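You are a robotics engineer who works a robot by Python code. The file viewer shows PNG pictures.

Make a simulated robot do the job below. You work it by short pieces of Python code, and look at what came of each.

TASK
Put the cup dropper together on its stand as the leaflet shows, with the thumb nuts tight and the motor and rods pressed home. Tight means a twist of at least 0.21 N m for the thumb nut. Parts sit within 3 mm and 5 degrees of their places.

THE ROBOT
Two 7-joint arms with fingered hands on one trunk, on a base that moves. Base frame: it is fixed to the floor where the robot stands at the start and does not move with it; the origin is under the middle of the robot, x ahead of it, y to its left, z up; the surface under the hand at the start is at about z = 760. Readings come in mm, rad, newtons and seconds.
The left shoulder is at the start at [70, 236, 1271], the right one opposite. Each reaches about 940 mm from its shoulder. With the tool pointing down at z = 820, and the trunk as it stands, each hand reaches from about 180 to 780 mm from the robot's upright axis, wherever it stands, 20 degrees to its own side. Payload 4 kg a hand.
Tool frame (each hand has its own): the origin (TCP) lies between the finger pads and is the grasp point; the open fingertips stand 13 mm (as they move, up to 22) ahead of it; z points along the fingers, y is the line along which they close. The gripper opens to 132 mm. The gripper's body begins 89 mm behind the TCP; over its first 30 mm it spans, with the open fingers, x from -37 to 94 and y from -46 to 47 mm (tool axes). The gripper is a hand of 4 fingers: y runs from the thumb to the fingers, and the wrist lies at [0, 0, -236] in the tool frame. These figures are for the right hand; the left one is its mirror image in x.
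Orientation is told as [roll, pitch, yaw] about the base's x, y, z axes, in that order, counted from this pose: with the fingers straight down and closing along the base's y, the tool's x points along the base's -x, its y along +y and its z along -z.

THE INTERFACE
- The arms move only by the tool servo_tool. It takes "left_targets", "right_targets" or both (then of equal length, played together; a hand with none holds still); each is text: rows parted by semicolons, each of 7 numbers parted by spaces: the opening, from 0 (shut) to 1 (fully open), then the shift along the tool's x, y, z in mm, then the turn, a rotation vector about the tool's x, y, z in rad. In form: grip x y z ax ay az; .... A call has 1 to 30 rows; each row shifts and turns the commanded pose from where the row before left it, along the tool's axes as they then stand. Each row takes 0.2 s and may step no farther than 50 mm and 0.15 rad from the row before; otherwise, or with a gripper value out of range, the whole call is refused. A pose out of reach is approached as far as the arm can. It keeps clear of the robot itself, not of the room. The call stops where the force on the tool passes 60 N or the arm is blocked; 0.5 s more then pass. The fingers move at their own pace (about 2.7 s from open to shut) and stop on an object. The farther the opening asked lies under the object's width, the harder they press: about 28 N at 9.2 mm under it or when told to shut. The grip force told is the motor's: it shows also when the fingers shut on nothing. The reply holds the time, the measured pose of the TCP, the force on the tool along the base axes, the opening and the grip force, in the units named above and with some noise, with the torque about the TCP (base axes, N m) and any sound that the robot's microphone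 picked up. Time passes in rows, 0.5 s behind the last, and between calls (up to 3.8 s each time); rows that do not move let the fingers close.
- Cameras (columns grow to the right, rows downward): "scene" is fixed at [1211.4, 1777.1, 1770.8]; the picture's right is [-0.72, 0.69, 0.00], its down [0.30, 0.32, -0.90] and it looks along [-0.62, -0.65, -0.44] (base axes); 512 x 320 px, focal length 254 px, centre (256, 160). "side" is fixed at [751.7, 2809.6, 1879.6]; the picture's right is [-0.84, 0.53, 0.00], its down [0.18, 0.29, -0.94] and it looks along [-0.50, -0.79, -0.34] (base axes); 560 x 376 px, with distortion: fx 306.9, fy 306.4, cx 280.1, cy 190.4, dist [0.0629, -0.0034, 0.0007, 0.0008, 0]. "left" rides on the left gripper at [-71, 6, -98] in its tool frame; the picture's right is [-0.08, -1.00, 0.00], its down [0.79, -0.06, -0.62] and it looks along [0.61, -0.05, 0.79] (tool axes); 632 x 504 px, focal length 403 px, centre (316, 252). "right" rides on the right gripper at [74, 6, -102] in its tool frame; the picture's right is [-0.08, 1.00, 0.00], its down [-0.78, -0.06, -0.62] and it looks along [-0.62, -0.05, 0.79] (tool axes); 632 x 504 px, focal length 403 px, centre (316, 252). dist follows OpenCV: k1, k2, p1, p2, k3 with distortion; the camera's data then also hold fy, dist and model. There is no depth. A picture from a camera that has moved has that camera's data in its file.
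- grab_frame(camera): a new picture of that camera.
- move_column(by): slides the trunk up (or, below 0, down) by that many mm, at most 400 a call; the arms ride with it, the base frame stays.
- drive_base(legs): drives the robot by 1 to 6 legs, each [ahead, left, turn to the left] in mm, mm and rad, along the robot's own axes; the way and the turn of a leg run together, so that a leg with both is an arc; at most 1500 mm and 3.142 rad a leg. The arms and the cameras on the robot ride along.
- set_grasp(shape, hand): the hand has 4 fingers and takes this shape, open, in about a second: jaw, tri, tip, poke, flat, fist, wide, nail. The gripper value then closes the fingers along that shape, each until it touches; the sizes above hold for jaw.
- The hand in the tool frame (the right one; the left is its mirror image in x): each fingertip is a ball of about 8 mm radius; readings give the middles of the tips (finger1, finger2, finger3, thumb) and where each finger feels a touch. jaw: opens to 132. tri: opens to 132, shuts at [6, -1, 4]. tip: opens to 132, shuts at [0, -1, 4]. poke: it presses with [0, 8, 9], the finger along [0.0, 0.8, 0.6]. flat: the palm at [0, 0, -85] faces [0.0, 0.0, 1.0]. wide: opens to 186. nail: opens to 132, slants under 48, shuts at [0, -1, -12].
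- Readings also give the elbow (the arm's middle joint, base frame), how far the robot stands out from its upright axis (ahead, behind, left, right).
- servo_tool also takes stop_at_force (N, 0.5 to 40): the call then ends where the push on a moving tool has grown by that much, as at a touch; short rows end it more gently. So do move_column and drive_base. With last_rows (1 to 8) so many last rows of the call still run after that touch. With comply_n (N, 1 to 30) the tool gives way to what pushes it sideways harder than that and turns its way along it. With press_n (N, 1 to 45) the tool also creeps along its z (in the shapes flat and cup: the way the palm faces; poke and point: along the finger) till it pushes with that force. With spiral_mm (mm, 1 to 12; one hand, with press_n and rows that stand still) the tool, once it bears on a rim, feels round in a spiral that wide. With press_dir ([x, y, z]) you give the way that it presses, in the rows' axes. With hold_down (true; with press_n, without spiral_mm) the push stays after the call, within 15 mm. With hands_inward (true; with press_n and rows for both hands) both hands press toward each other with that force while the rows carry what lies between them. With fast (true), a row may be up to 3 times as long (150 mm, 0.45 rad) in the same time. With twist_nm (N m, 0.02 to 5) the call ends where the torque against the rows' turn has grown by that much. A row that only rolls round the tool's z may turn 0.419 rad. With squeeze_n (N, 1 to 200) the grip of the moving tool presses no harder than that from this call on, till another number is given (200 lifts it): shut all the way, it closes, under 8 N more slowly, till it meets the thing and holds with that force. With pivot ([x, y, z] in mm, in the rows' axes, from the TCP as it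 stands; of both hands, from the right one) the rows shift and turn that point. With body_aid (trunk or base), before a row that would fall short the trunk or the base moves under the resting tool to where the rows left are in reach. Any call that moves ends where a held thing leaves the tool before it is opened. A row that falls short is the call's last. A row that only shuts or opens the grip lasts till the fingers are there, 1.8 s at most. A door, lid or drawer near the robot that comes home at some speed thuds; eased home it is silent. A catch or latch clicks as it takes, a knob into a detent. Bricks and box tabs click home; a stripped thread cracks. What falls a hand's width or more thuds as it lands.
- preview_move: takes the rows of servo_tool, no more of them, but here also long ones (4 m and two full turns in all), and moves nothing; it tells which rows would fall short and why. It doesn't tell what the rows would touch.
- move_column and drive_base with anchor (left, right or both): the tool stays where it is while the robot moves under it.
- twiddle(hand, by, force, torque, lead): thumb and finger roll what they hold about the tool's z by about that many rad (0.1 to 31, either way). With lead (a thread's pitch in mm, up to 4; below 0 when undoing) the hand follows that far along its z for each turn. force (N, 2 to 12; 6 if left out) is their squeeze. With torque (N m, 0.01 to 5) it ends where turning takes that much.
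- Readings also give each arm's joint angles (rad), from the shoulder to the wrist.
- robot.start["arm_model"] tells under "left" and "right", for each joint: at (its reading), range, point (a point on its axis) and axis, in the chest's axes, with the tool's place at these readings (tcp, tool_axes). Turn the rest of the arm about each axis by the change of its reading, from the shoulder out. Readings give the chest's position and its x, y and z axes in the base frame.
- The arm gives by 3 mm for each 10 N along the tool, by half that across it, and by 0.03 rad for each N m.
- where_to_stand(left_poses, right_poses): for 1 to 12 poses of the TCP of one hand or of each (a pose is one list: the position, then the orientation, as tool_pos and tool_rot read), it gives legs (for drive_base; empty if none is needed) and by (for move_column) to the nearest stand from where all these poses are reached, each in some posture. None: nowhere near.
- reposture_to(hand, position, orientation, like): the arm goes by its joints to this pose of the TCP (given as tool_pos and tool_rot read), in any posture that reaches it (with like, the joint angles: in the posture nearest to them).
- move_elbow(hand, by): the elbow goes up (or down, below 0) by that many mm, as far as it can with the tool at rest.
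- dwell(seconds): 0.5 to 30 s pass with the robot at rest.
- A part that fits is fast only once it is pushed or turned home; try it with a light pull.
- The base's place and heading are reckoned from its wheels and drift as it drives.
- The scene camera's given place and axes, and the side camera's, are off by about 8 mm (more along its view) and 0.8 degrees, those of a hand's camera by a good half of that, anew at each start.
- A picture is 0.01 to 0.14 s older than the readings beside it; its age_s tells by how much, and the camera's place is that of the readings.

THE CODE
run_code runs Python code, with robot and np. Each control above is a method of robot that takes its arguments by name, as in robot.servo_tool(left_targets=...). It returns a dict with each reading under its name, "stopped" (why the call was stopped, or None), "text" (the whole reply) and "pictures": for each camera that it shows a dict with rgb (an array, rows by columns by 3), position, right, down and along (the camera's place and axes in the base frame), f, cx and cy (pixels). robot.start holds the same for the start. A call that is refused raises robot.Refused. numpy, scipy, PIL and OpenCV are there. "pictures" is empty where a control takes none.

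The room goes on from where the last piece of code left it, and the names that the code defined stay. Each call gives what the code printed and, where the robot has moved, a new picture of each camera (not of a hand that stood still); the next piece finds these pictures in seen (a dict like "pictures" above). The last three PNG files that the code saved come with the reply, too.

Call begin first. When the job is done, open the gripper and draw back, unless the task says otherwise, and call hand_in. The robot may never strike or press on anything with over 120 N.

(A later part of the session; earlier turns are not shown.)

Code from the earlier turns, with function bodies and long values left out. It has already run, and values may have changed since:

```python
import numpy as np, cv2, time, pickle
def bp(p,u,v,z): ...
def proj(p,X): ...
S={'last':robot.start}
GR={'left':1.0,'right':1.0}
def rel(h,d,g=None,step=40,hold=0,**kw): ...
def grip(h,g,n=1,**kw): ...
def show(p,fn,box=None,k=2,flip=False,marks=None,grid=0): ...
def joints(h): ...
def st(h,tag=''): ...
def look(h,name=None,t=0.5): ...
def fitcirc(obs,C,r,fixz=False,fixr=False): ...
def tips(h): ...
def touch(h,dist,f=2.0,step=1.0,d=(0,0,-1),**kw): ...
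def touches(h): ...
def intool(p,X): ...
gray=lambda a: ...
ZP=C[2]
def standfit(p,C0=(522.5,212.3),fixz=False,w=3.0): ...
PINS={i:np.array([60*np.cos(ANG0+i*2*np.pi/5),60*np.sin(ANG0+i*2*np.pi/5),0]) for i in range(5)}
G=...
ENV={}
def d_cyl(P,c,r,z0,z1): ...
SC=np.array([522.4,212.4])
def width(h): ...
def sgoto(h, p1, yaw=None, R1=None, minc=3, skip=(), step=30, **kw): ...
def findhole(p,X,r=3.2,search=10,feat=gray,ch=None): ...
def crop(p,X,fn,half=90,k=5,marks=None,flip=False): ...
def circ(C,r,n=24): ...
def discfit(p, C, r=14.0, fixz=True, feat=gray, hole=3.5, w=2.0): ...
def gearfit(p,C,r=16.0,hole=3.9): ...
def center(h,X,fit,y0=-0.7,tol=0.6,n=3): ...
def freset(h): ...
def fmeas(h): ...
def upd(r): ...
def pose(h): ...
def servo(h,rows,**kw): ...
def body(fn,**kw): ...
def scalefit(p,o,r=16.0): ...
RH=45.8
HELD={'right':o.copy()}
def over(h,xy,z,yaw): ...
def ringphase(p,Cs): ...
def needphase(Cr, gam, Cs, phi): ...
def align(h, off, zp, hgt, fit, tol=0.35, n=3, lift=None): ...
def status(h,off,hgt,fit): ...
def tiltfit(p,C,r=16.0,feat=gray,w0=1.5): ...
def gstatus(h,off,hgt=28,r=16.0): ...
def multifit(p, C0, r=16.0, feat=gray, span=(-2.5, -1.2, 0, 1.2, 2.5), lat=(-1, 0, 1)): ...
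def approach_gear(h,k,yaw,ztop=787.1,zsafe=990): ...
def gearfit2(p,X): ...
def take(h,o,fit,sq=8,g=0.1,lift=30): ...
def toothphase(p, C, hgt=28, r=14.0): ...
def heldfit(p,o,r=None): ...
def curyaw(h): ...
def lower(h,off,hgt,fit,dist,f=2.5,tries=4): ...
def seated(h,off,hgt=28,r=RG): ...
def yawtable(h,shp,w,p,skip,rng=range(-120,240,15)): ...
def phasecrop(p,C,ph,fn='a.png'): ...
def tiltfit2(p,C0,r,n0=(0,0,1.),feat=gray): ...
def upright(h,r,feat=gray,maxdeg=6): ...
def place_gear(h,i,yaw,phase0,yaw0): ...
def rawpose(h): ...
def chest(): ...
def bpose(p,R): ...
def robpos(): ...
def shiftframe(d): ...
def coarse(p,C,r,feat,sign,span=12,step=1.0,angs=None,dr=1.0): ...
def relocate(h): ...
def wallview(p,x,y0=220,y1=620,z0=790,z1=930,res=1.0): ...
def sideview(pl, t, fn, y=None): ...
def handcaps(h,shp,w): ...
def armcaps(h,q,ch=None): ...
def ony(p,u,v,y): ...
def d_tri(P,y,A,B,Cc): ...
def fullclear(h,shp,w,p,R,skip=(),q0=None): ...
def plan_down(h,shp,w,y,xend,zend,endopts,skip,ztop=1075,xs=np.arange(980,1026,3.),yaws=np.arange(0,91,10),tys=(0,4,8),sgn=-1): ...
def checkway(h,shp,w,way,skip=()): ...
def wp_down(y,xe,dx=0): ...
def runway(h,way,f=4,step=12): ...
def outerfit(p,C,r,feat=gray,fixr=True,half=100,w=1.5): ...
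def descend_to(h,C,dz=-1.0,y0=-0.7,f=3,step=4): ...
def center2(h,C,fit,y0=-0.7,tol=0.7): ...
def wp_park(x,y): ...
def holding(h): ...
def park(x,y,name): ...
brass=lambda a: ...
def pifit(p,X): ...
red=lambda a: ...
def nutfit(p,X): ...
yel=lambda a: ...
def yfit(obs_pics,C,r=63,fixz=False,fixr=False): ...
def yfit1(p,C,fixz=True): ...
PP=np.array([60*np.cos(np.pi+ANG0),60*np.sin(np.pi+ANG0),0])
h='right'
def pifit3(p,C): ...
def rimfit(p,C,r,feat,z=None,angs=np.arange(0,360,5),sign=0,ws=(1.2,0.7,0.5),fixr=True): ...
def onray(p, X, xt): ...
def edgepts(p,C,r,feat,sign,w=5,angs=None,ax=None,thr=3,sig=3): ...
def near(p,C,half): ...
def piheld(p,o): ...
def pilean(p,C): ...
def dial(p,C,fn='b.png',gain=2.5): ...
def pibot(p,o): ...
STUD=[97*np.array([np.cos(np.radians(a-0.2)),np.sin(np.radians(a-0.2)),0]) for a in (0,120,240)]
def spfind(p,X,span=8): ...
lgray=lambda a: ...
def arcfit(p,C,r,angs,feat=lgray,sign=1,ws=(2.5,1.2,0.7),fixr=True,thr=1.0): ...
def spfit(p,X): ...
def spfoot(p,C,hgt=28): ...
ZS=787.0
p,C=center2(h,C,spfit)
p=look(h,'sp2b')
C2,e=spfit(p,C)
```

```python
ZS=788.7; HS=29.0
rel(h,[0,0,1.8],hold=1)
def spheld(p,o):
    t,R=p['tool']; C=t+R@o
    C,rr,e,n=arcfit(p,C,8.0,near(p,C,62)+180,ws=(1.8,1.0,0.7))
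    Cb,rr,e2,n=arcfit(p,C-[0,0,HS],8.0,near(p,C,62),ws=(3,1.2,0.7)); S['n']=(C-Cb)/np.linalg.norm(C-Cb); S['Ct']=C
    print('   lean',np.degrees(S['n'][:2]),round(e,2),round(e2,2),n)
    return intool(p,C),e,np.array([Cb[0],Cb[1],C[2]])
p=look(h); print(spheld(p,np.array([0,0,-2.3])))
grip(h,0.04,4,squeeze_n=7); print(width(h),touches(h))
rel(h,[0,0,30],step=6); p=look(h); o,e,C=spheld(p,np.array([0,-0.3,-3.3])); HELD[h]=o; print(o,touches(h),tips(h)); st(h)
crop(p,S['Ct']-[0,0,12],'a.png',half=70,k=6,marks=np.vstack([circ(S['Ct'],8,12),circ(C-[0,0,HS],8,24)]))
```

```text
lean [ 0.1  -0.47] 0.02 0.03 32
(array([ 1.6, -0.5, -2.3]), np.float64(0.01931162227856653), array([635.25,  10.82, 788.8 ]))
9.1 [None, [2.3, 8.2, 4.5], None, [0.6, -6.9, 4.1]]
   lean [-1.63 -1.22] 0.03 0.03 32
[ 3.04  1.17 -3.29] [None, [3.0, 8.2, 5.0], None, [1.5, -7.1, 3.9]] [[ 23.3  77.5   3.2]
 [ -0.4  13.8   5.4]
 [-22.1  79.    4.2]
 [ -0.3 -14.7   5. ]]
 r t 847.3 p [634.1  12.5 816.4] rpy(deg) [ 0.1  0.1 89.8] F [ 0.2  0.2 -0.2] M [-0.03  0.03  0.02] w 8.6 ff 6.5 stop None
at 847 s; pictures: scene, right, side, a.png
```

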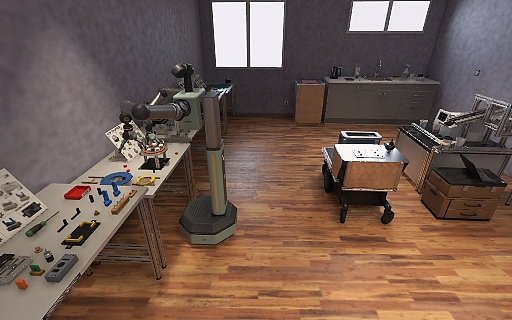

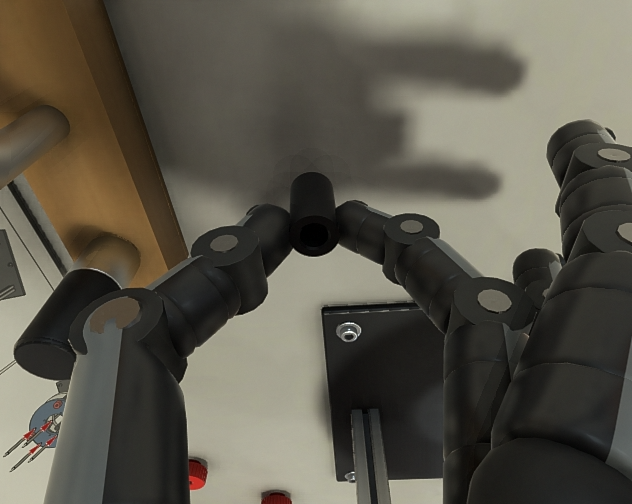

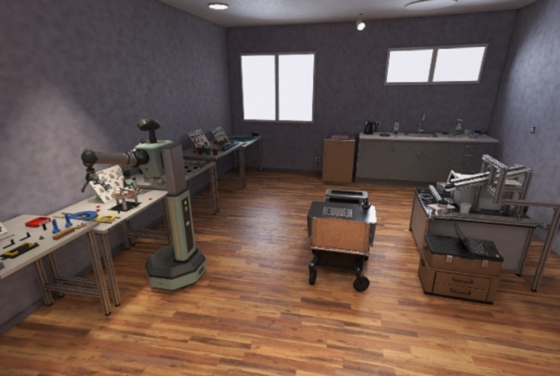

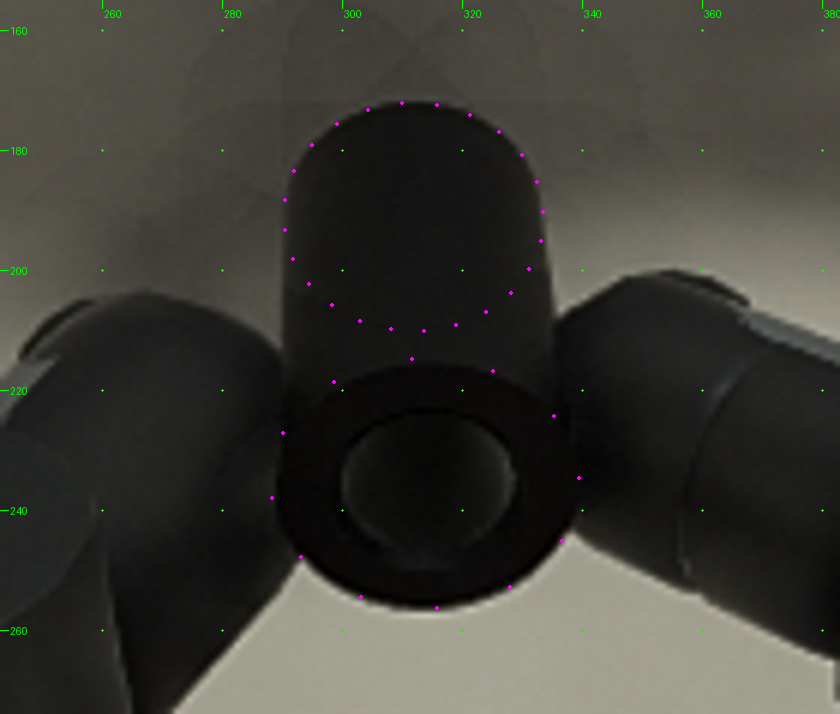

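```python
rel(h,[0,0,-26],step=6); r=touch(h,6,f=1.5,step=1.0); st(h)
grip(h,26/132,4)
def fine_center(h,C,fit,y0=-0.7,tolx=0.5,n=5):
    for i in range(n):
        p=look(h); C,e=fit(p,C); o=intool(p,C); print('  off',o,e)
        if abs(o[0])<tolx and abs(o[1]-y0)<1.2: break
        d=p['tool'][1]@[o[0],o[1]-y0,0]; rel(h,[d[0]*0.85,d[1]*0.85,0],hold=1)
    return p,C,o
def spfit4(p,X):
    # top from the far rim, height fixed by the foot standing straight under it
    C,e=spfit(p,X)
    for it in range(3):
        Cb,e2=spfoot(p,C,HS); v=C-p['position'];vb=Cb-p['position'];hz=v[:2]/np.linalg.norm(v[:2])
        k=np.linalg.norm(v[:2])/-v[2]; kb=np.linalg.norm(vb[:2])/-vb[2]
        if it==0: S['sperr']=(C-Cb)[:2]@hz
        break
    return C,(e,e2,round(S['sperr'],2))
p,C,o=fine_center(h,np.array([634.6,10.5,ZS]),spfit4)
crop(p,C,'a.png',half=100,k=4,marks=circ(C,8,12))
```

```text
STOP: stopped in row 6 (right hand): the force on the tool changed by as muc
 r t 850.4 p [635.2  12.6 785.5] rpy(deg) [ 0.1  0.1 89.8] F [ 0.5 -1.1  0.4] M [-0.01  0.01  0.  ] w 8.6 ff 6.9 stop stopped in row 6 (right hand): the force on the tool changed by as much as was asked; the commanded pose now lies on the row's line, as far along as the tool got
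  off [ 2.9   1.   -3.21] (np.float64(0.02), np.float64(0.02), np.float64(-0.3))
  off [ 0.99 -0.72 -2.75] (np.float64(0.02), np.float64(0.03), np.float64(-0.3))
  off [ 0.11 -1.21 -2.62] (np.float64(0.02), np.float64(0.03), np.float64(-0.27))
at 855 s; pictures: scene, right, side, a.png
```

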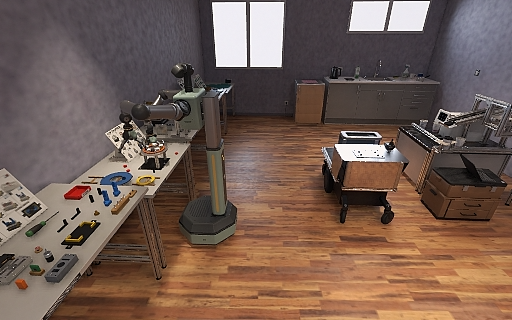

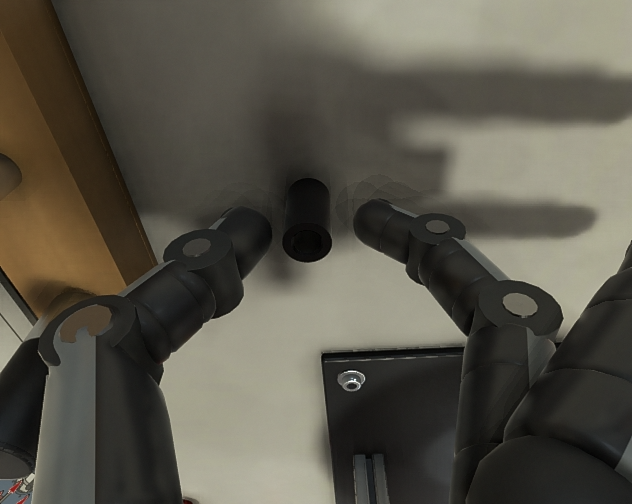

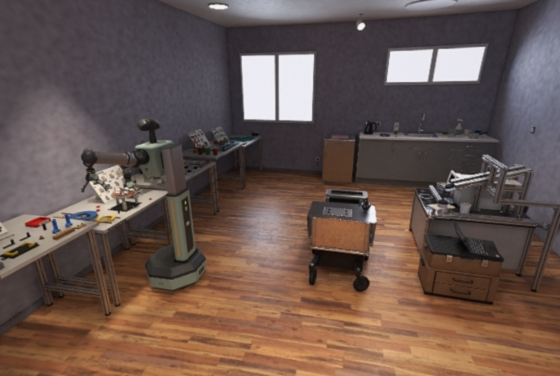

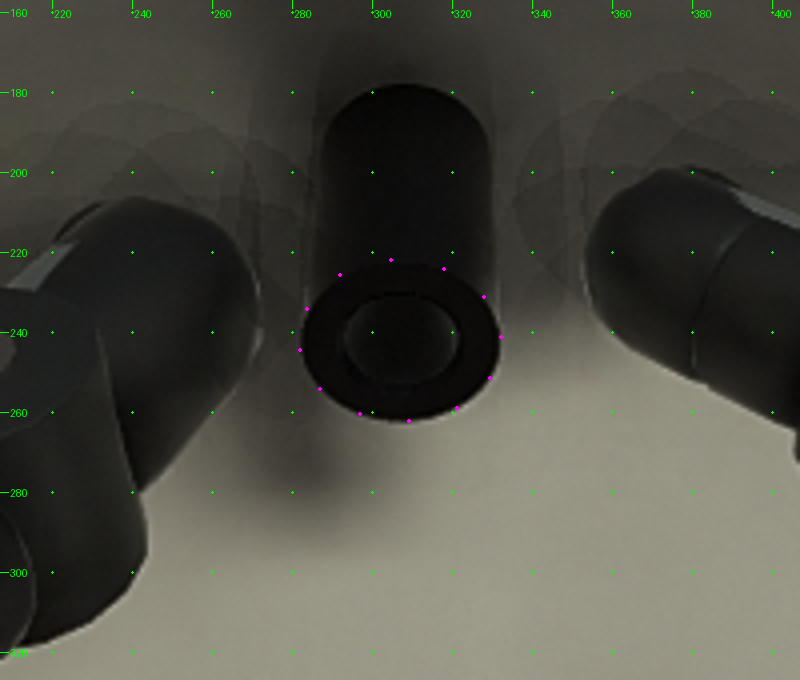

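```python
HS=28.5; ZS=788.2
grip(h,0.04,4,squeeze_n=7); print(width(h),touches(h))
rel(h,[0,0,30],step=6); p=look(h); o,e,C=spheld(p,np.array([0,-0.3,-2.2])); HELD[h]=o; print(o,touches(h),tips(h))
ENV.pop('sp2')
p0,_=pose(h); sgoto(h,[p0[0],p0[1],1005],step=20,minc=0)
sgoto(h,over(h,SC+STUD[2][:2],1005,90),90,step=25)
p=look(h); Cs,e,m=standfit(p); o,e,C=spheld(p,HELD[h]); print(Cs,e,m,o)
X=Cs+STUD[2]
show(p,'a.png',k=2,marks=proj(p,np.vstack([circ(Cs,RH,24)])))
crop(p,X+[0,0,35],'b.png',half=55,k=8,marks=np.vstack([circ(X,4,8),circ(X+[0,0,50],4,8)]))
```

```text
12.8 [None, [0.5, 8.0, 4.9], None, [-1.3, -7.0, 2.7]]
   lean [-1.41  0.36] 0.03 0.03 32
[-0.7   0.86 -2.2 ] [None, [0.6, 8.6, 5.1], None, [-1.0, -6.7, 2.7]] [[ 22.5  81.7   3.3]
 [ -0.3  14.    5.1]
 [-23.3  77.6   3. ]
 [ -0.5 -14.4   2.7]]
   lean [-2.01  0.26] 0.04 0.04 32
[521.38 211.49 895.22] 0.04109436050989812 57 [-0.94  0.87 -2.2 ]
at 864 s; pictures: scene, right, side, a.png, b.png
```

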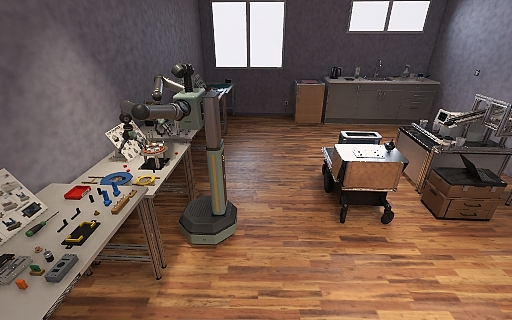

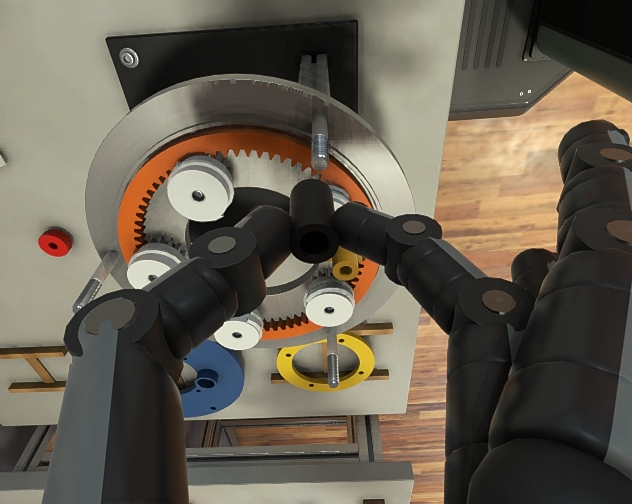

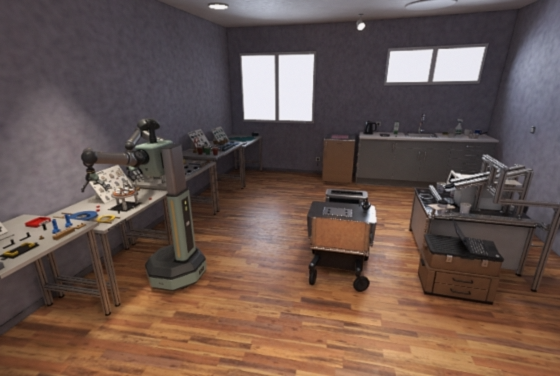

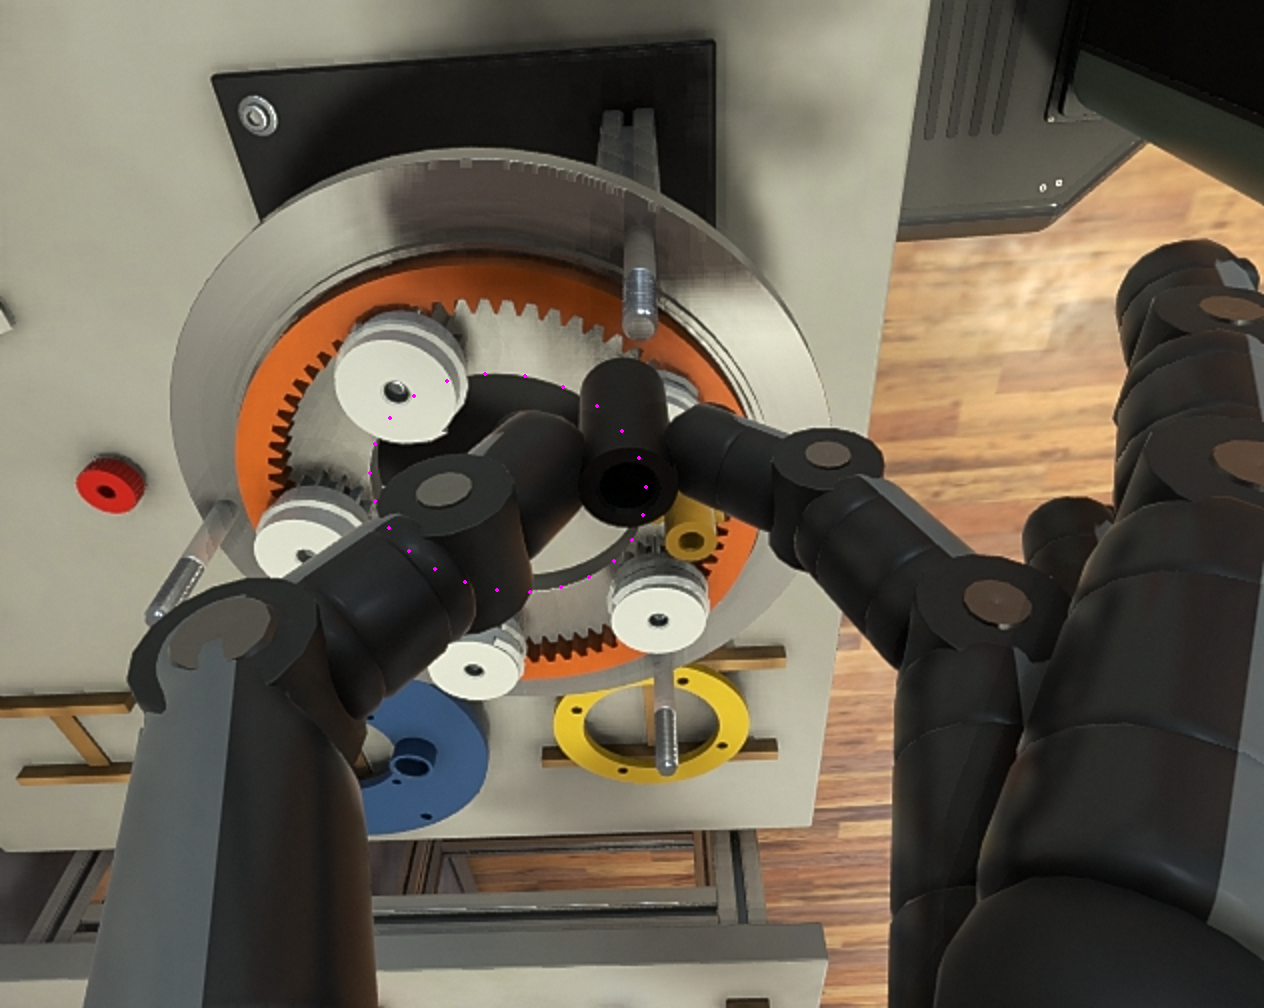

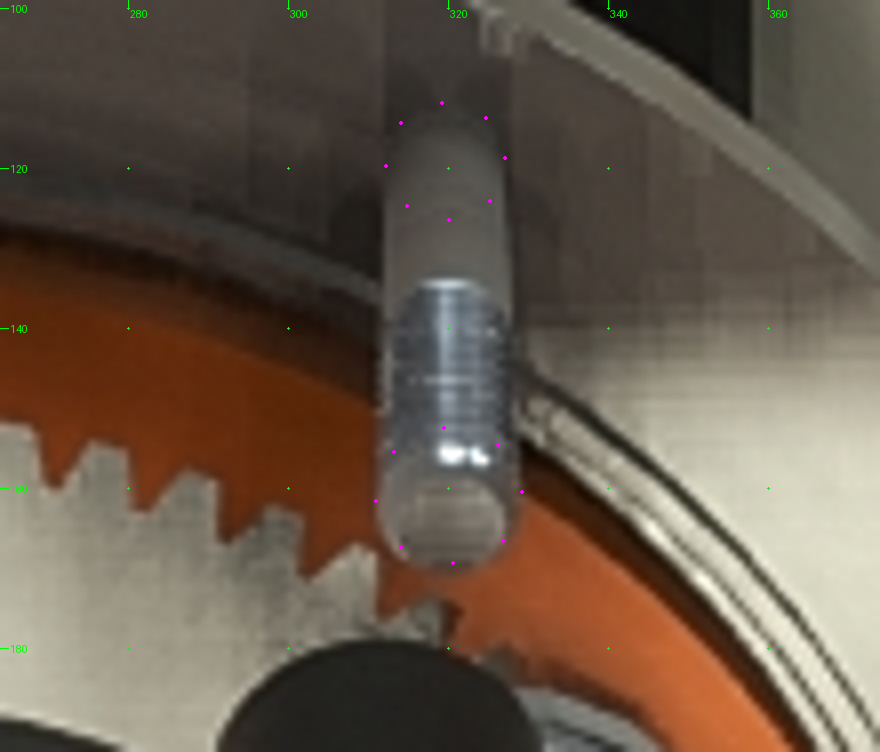

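```python
def straighten(h,n,maxdeg=6):
    rv=np.cross(n,[0,0,1.]); t,R=pose(h)
    if 0.5<np.degrees(np.linalg.norm(rv))<maxdeg: servo(h,[[GR[h],0,0,0,*(R.T@rv)]],pivot=list(map(float,HELD[h])))
def place_spacer(h,i):
    p=look(h); o,e,C=spheld(p,HELD[h]); HELD[h]=o; straighten(h,S['n'])
    p,Cs,d,gap=align(h,STUD[i],52.5,HS,spheld,n=1,tol=0.6)
    rel(h,[0,0,-(gap-4)],step=5)
    p,Cs,d,gap=align(h,STUD[i],52.5,HS,spheld,tol=0.55)
    r=touch(h,gap+12,f=2.0,step=1.5); st(h)
    p=look(h); Cs,e,m=standfit(p); o,e,C=spheld(p,HELD[h]); print(Cs,e,m,o,'left',C[2]-HS-Cs[2],'d',Cs+STUD[i]-C,touches(h))
    crop(p,C-[0,0,20],'a.png',half=110,k=4)
    return r,C[2]-HS-Cs[2]
r,left=place_spacer(h,2)
```

```text
lean [-1.97  0.27] 0.04 0.03 32
   lean [-0.36  0.31] 0.04 0.03 32
  stand [521.99 211.18 894.36] 0.12 55 held [-0.96  1.02 -2.19] 0.04 d [-1.53  0.8 ] gap 30.4
   lean [-0.54  0.39] 0.05 0.05 32
  stand [522.45 211.04 894.35] 0.09 54 held [-0.98  1.01 -2.19] 0.05 d [ 0.63 -0.55] gap 30.9
   lean [-0.52 -0.02] 0.02 0.08 29
  stand [522.18 211.58 893.62] 0.16 51 held [-0.83  0.96 -2.2 ] 0.02 d [ 0.71 -0.48] gap 5.2
   lean [1.93 1.76] 0.02 0.13 25
  stand [522.82 212.06 894.25] 0.16 49 held [-0.82  0.96 -2.2 ] 0.02 d [2.01 1.44] gap 5.1
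   lean [-0.54  0.1 ] 0.02 0.04 32
  stand [522.38 211.78 894.97] 0.09 47 held [-0.82  0.96 -2.2 ] 0.02 d [-1.23 -1.28] gap 4.4
   lean [-0.63  0.04] 0.02 0.06 30
  stand [521.73 211.24 894.88] 0.16 50 held [-0.82  0.96 -2.2 ] 0.02 d [-0.4  -0.53] gap 4.6
 r t 874.6 p [473.9 127.2 961.6] rpy(deg) [ 1.7 -0.4 90.2] F [-0.4  0.2 -0.5] M [-0.02 -0.01 -0.01] w 12.8 ff 6.7 stop None
   lean [0.9  0.27] 0.03 0.3 29
[522.47 211.16 894.73] 0.029201038622849396 43 [-0.88  0.94 -2.2 ] left 40.5578734361909 d [  1.07  -0.6  -69.06] [None, [0.9, 7.9, 4.7], None, [-0.8, -7.1, 3.6]]
at 875 s; pictures: scene, right, side, a.png
```

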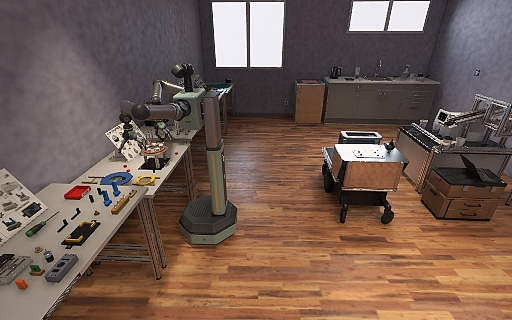

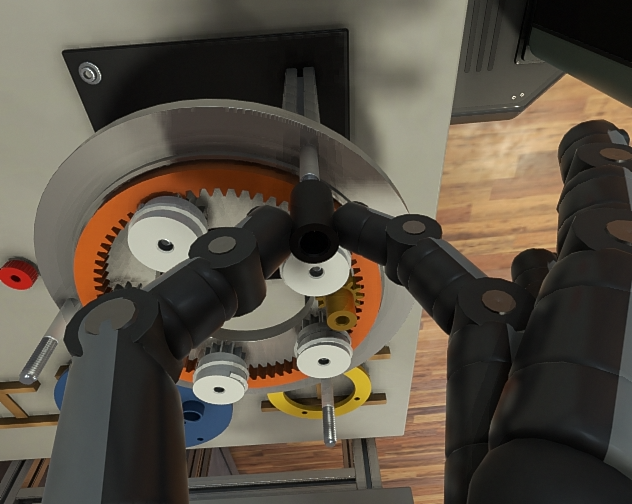

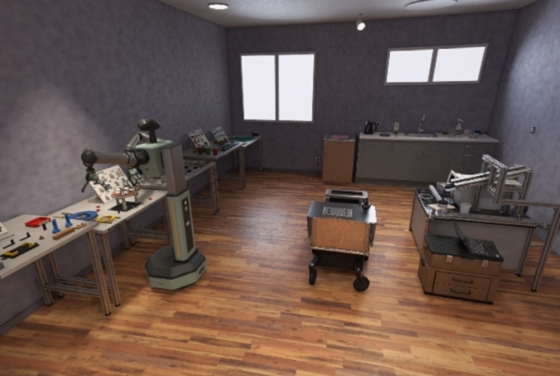

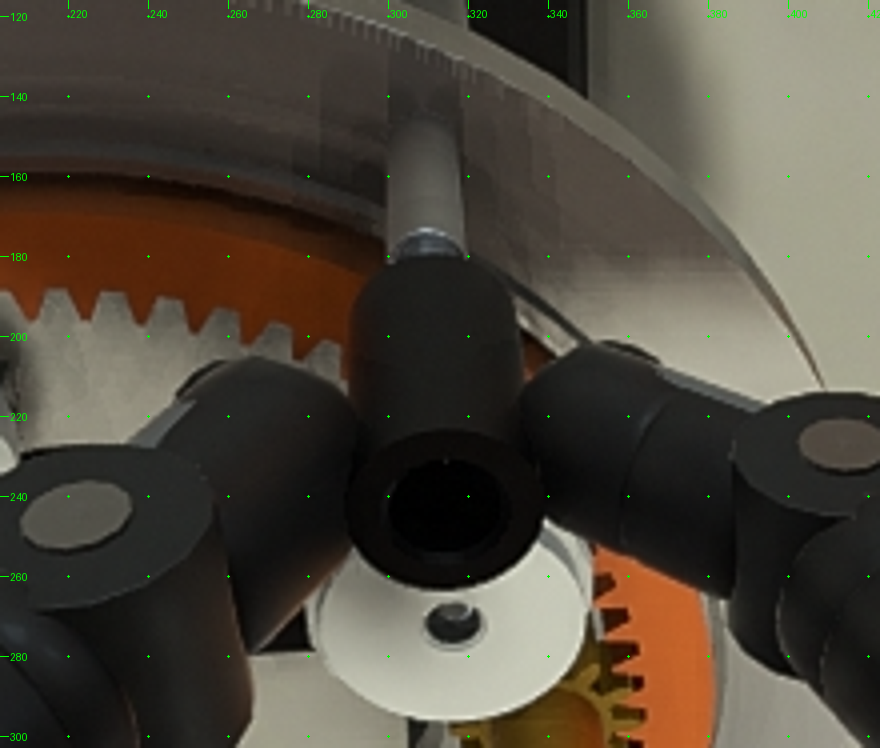

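```python
def finish_spacer(h,i,left):
    r=rel(h,[0,0,-(left-4)],step=4,stop_at_force=3)
    if not r['stopped']: r=touch(h,6.5,f=2.0,step=1.0)
    st(h); t,R=pose(h); left=(t+R@HELD[h])[2]-HS-ZP; print('left',left,touches(h))
    if left<1.5:
        grip(h,25/132,4); r=rel(h,[0,0,50],step=8,stop_at_force=4); st(h)
        ENV['sps%d'%i]=(d_cyl,SC+STUD[i][:2],8,ZP,ZP+28.5)
        p=look(h); Cs,e,m=standfit(p); X=Cs+STUD[i]; crop(p,X+[0,0,25],'a.png',half=70,k=6,marks=np.vstack([circ(X,8,8),circ(X+[0,0,HS],8,8)]))
    return left
finish_spacer(h,2,left)
```

```text
STOP: stopped in row 7 (right hand): the force on the tool changed by as muc
 r t 879.7 p [473.8 128.3 920.1] rpy(deg) [ 1.8 -0.4 90.2] F [0.3 1.1 1.3] M [0.01 0.   0.02] w 12.8 ff 6.8 stop stopped in row 7 (right hand): the force on the tool changed by as much as was asked; the commanded pose now lies on the row's line, as far along as the tool got
left -1.726999200862224 [None, [0.4, 7.8, 4.4], None, [-0.4, -6.8, 2.8]]
 r t 884.1 p [474.  129.5 970.4] rpy(deg) [ 1.7 -0.3 90.1] F [0.1 0.  0.2] M [ 0.01  0.   -0.01] w 25.9 ff 0.1 stop None
at 885 s; pictures: scene, right, side, a.png
```

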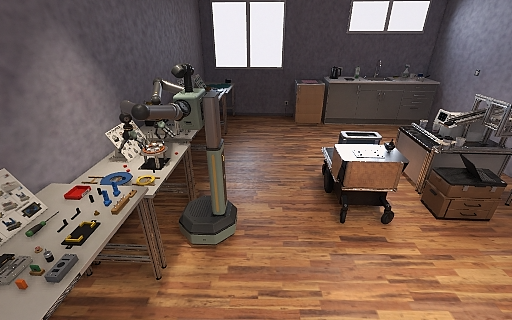

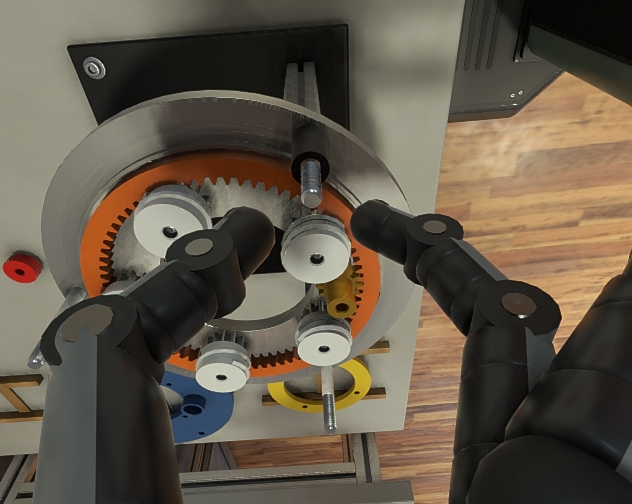

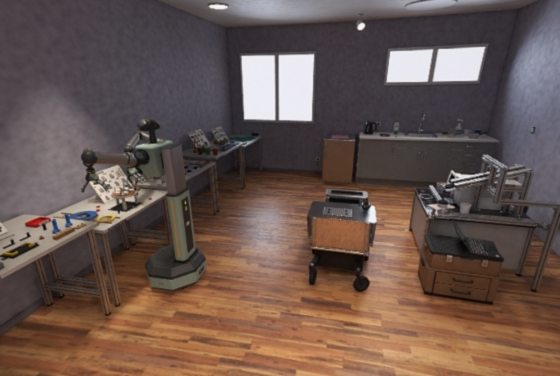

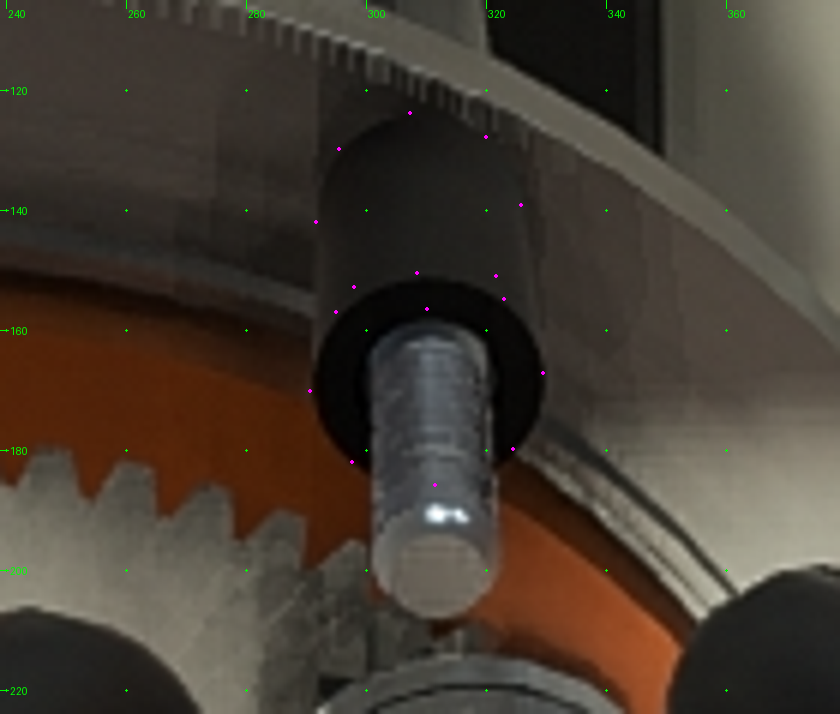

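```python
def pick_spacer(h,nm,yaw,X):
    p0,_=pose(h); sgoto(h,[p0[0],p0[1],1005],step=20,minc=0)
    sgoto(h,[X[0],X[1],1005],yaw,step=30); sgoto(h,[X[0],X[1],812],yaw,step=20)
    p=look(h); C,sc=coarse(p,np.array([X[0],X[1],ZS]),8,gray,1,span=8,step=0.5,angs=near(p,X,75)+180); C,e=spfit4(p,C); print(C,sc,e)
    if np.hypot(*(C-X)[:2])>7 or e[0]>0.15 or e[1]>0.15: crop(p,C,'a.png',marks=circ(C,8,12)); raise RuntimeError('not found')
    descend_to(h,C,dz=14); p,C=center2(h,C,spfit4,tol=1.0)
    r=descend_to(h,C,dz=-2.0)
    p,C,o=fine_center(h,C,spfit4); crop(p,C,'a.png',half=100,k=4,marks=circ(C,8,12)); return p,C,o
p,C,o=pick_spacer(h,'sp3',50,G['sp3']+[1,2,0]); st(h)
```

```text
[631.76 -84.69 788.2 ] 25.0 (np.float64(0.02), np.float64(0.01), np.float64(0.17))
  off [-0.11 -0.6  -0.  ] (np.float64(0.02), np.float64(0.02), np.float64(-0.07)) top-TCP -14.3
  off [-0.78 -0.25 -2.29] (np.float64(0.02), np.float64(0.02), np.float64(0.26))
  off [-0.72 -1.2  -2.44] (np.float64(0.02), np.float64(0.03), np.float64(0.09))
  off [ 0.15 -1.07 -2.52] (np.float64(0.02), np.float64(0.02), np.float64(0.21))
 r t 897.3 p [631.7 -84.6 785.7] rpy(deg) [ 0.   0.2 50.2] F [0.3 1.  0.8] M [-0.02  0.01 -0.02] w 25.9 ff 0.0 stop None
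at 897 s; pictures: scene, right, side, a.png
```

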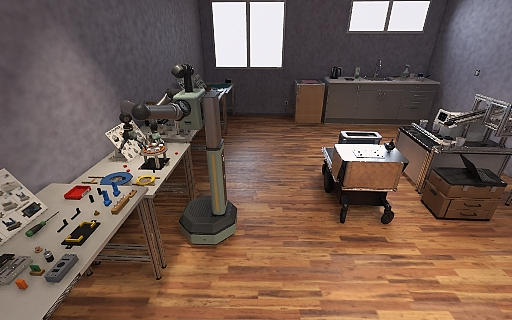

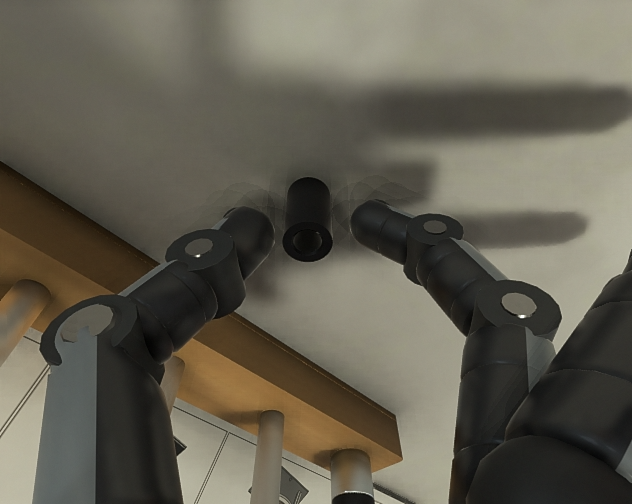

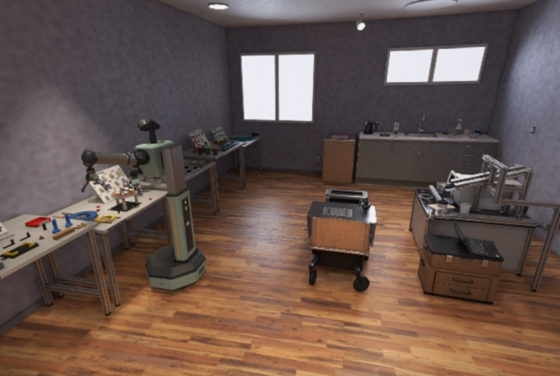

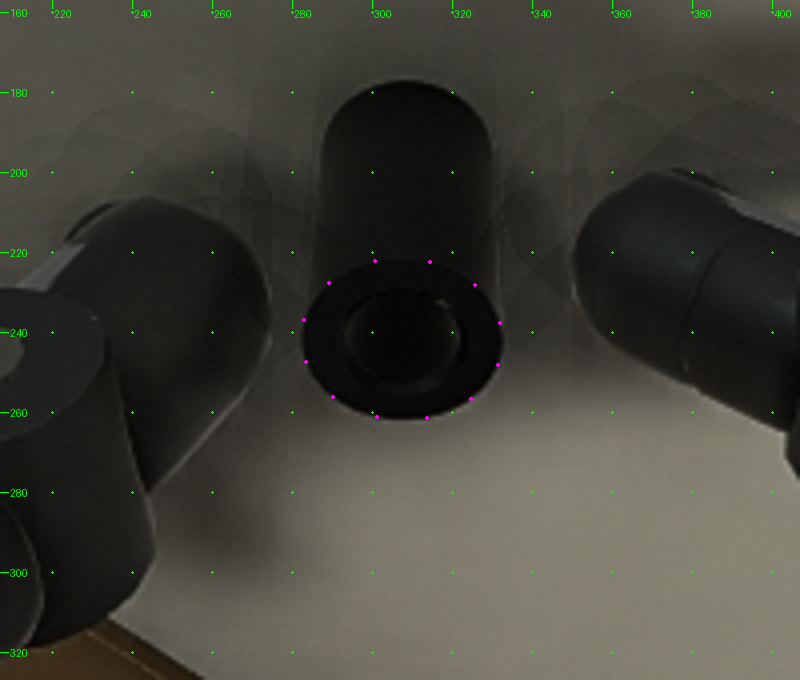

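```python
def grab_spacer(h,nm):
    grip(h,0.04,4,squeeze_n=7); print(width(h),touches(h))
    rel(h,[0,0,30],step=6); p=look(h); o,e,C=spheld(p,np.array([0,-0.3,-2.2])); HELD[h]=o; print(o,touches(h))
    ENV.pop(nm)
    if abs(o[0])>2.0: raise RuntimeError('off centre')
grab_spacer(h,'sp3')
p0,_=pose(h); sgoto(h,[p0[0],p0[1],1005],step=20,minc=0)
sgoto(h,over(h,SC+STUD[0][:2],1005,0),0,step=25)
p=look(h); Cs,e,m=standfit(p); o,e2,C=spheld(p,HELD[h]); print(Cs,e,m,o,joints(h))
X=Cs+STUD[0]
show(p,'a.png',k=2,marks=proj(p,np.vstack([circ(Cs,RH,24),circ(X+[0,0,52.5],3,8)])))
```

```text
10.7 [None, [-0.9, 8.1, 4.8], None, [0.5, -7.0, 3.8]]
   lean [-1.72  2.43] 0.04 0.04 32
[-0.43  1.26 -2.2 ] [None, [-0.6, 7.7, 5.0], None, [1.2, -7.2, 4.8]]
numpy/_core/fromnumeric.py:3860: RuntimeWarning: Mean of empty slice.
  return _methods._mean(a, axis=axis, dtype=dtype,
numpy/_core/_methods.py:144: RuntimeWarning: invalid value encountered in scalar divide
  ret = ret.dtype.type(ret / rcount)
   lean [0.   1.57] 0.03 0.02 32
[ 496.24  219.98 1109.27] nan 0 [-0.36  0.63 -2.21] [ 1.94  0.02 -1.9   1.61 -1.22  0.35  1.59]
at 907 s; pictures: scene, right, side, a.png
```

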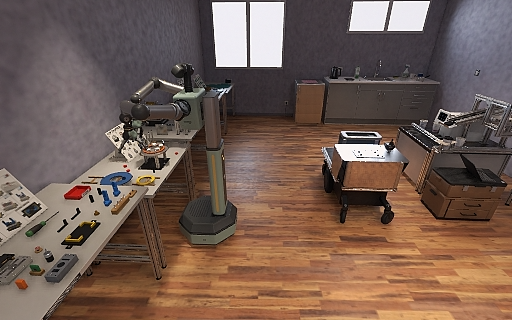

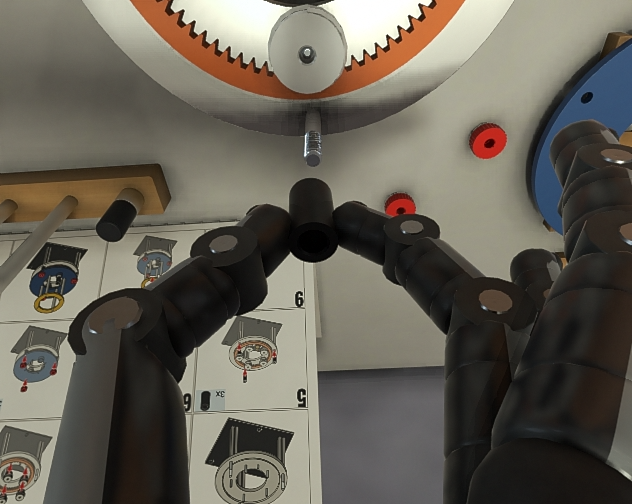

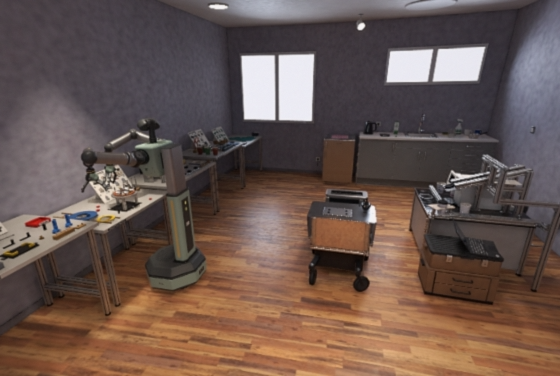

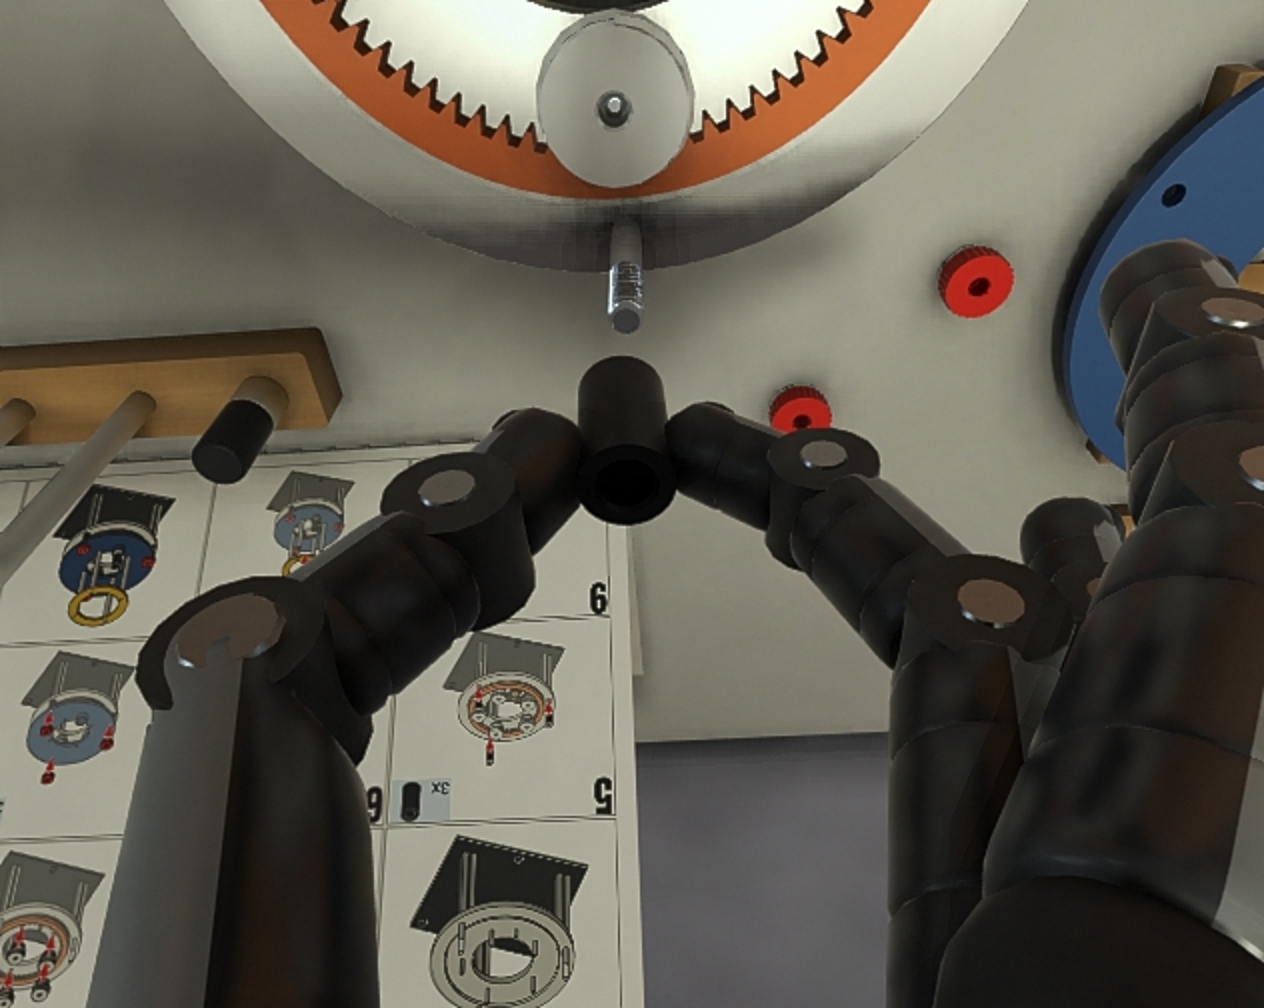

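```python
def gear0ref(p,i=0):
    C=np.r_[SC,ZP+28]+PINS[i]*[1,1,0]
    C,sc=coarse(p,C,16,gray,-1,span=5,step=0.5) if 0 else (C,0)
    for w in (2.5,1.2,0.7):
        uv,a=edgepts(p,C,16,gray,0,w=w,thr=2,angs=near(p,C,110)+180); C,rr,e=fitcirc([(p,uv)],C,16,fixz=True,fixr=False)
    return C,rr,e,len(uv)
print(gear0ref(p))
X=np.r_[SC,ZP]+STUD[0]; print(X, bp(p,313,160,ZP+52.5), bp(p,307.3,52.3,ZP+24))
# plate rim
C,rr,e,n=arcfit(p,np.r_[SC,ZP],107,np.arange(-45,45,2),feat=gray,sign=0,ws=(5,1.5,0.8),fixr=False); print(C,rr,e,n)
crop(p,X+[0,0,35],'b.png',half=55,k=8,marks=np.vstack([circ(X,4,8),circ(X+[0,0,52.5],3,8)]))
```

```text
(array([581.83, 211.74, 923.6 ]), np.float64(16.396497126220794), np.float64(0.07395488252241478), 15)
[619.4  212.06 895.6 ] [618.92 211.17 948.1 ] [582.26 211.57 919.6 ]
[522.36 212.32 895.6 ] 107.31453818835016 0.07601771181084871 44
at 907 s; pictures: b.png
```

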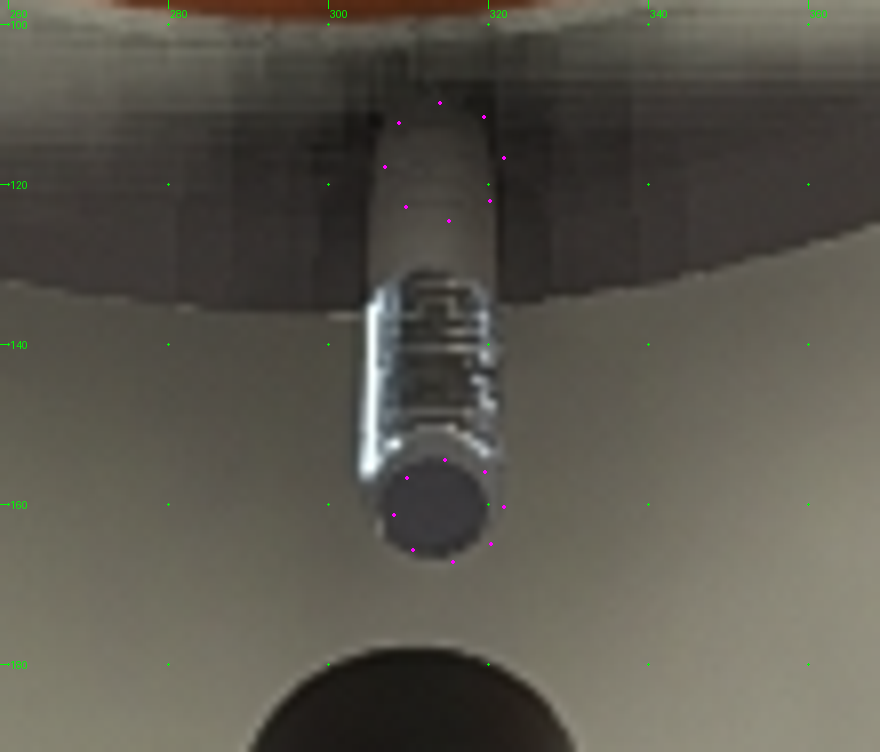

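```python
standfit_hole=standfit
def standfit_rim(p,C0=None,**k):
    C,rr,e,n=arcfit(p,np.r_[SC,ZP],107.3,np.arange(-45,45,2),feat=gray,sign=0,ws=(4,1.5,0.8)); return C+[-0.3,-0.6,0],e,n
standfit=standfit_rim
r,left=place_spacer(h,0)
```

```text
lean [-0.11  0.99] 0.02 0.02 32
   lean [0.03 0.53] 0.02 0.02 32
  stand [520.92 212.36 895.6 ] 0.08 44 held [-0.21  0.6  -2.21] 0.02 d [-1.1   0.92] gap 30.7
   lean [0.02 0.53] 0.02 0.02 32
  stand [520.83 211.43 895.6 ] 0.09 43 held [-0.21  0.6  -2.21] 0.02 d [-0.2  -0.93] gap 30.8
   lean [ 0.34 -0.27] 0.02 0.06 32
  stand [521.36 212.48 895.6 ] 0.08 42 held [-0.39  0.53 -2.21] 0.02 d [-0.06  0.02] gap 3.9
 r t 914.1 p [618.1 211.5 962.6] rpy(deg) [ 1.  -0.1  0.1] F [ 1.1 -0.5  0.2] M [-0.02 -0.01 -0.01] w 9.8 ff 7.4 stop None
   lean [-4.09  0.62] 0.07 0.1 29
[521.69 211.69 895.6 ] 0.07475067806425306 44 [-0.09  0.79 -2.2 ] left 40.73199778831247 d [ -1.5   -0.57 -69.23] [None, [-0.3, 7.6, 5.2], None, [1.3, -6.7, 4.3]]
at 915 s; pictures: scene, right, side, a.png
```

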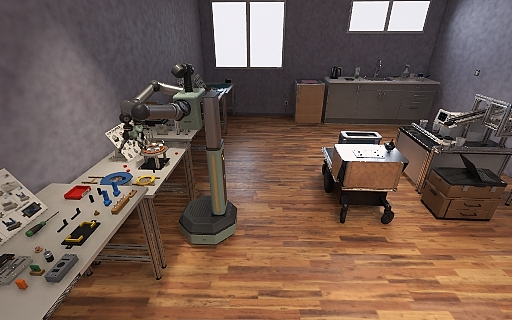

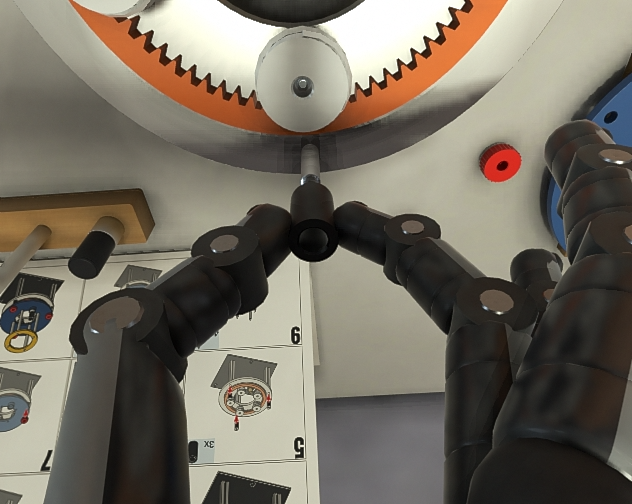

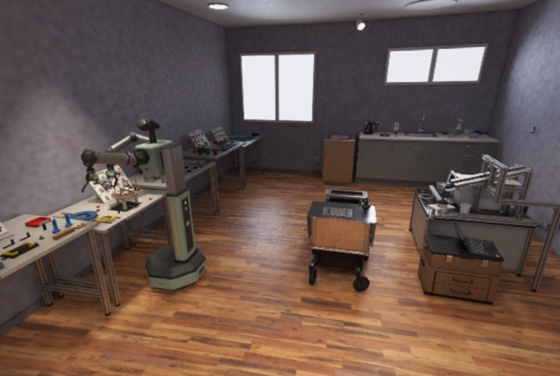

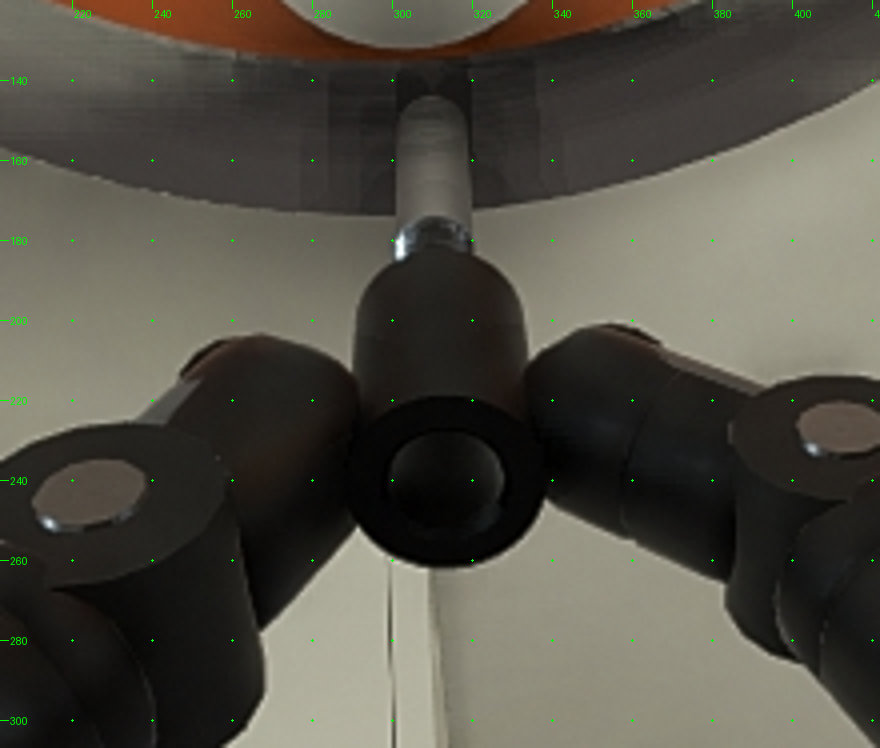

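```python
rel(h,[1.5,0,0],hold=1); p=look(h); spheld(p,HELD[h])
finish_spacer(h,0,left); standfit=standfit_hole
```

```text
lean [0.05 0.38] 0.03 0.06 31
 r t 919.8 p [619.6 211.6 919.7] rpy(deg) [ 1.  -0.1  0.1] F [ 0.8 -2.2  1. ] M [-0.01  0.01 -0.02] w 11.1 ff 7.3 stop None
left -2.137373948680306 [None, [0.1, 7.8, 4.5], None, [0.1, -6.8, 4.1]]
 r t 924.3 p [619.7 211.1 970.6] rpy(deg) [ 1.  -0.1  0.1] F [-0.3 -0.5  0.3] M [ 0.    0.   -0.01] w 23.6 ff 0.0 stop None
at 925 s; pictures: scene, right, side, a.png
```

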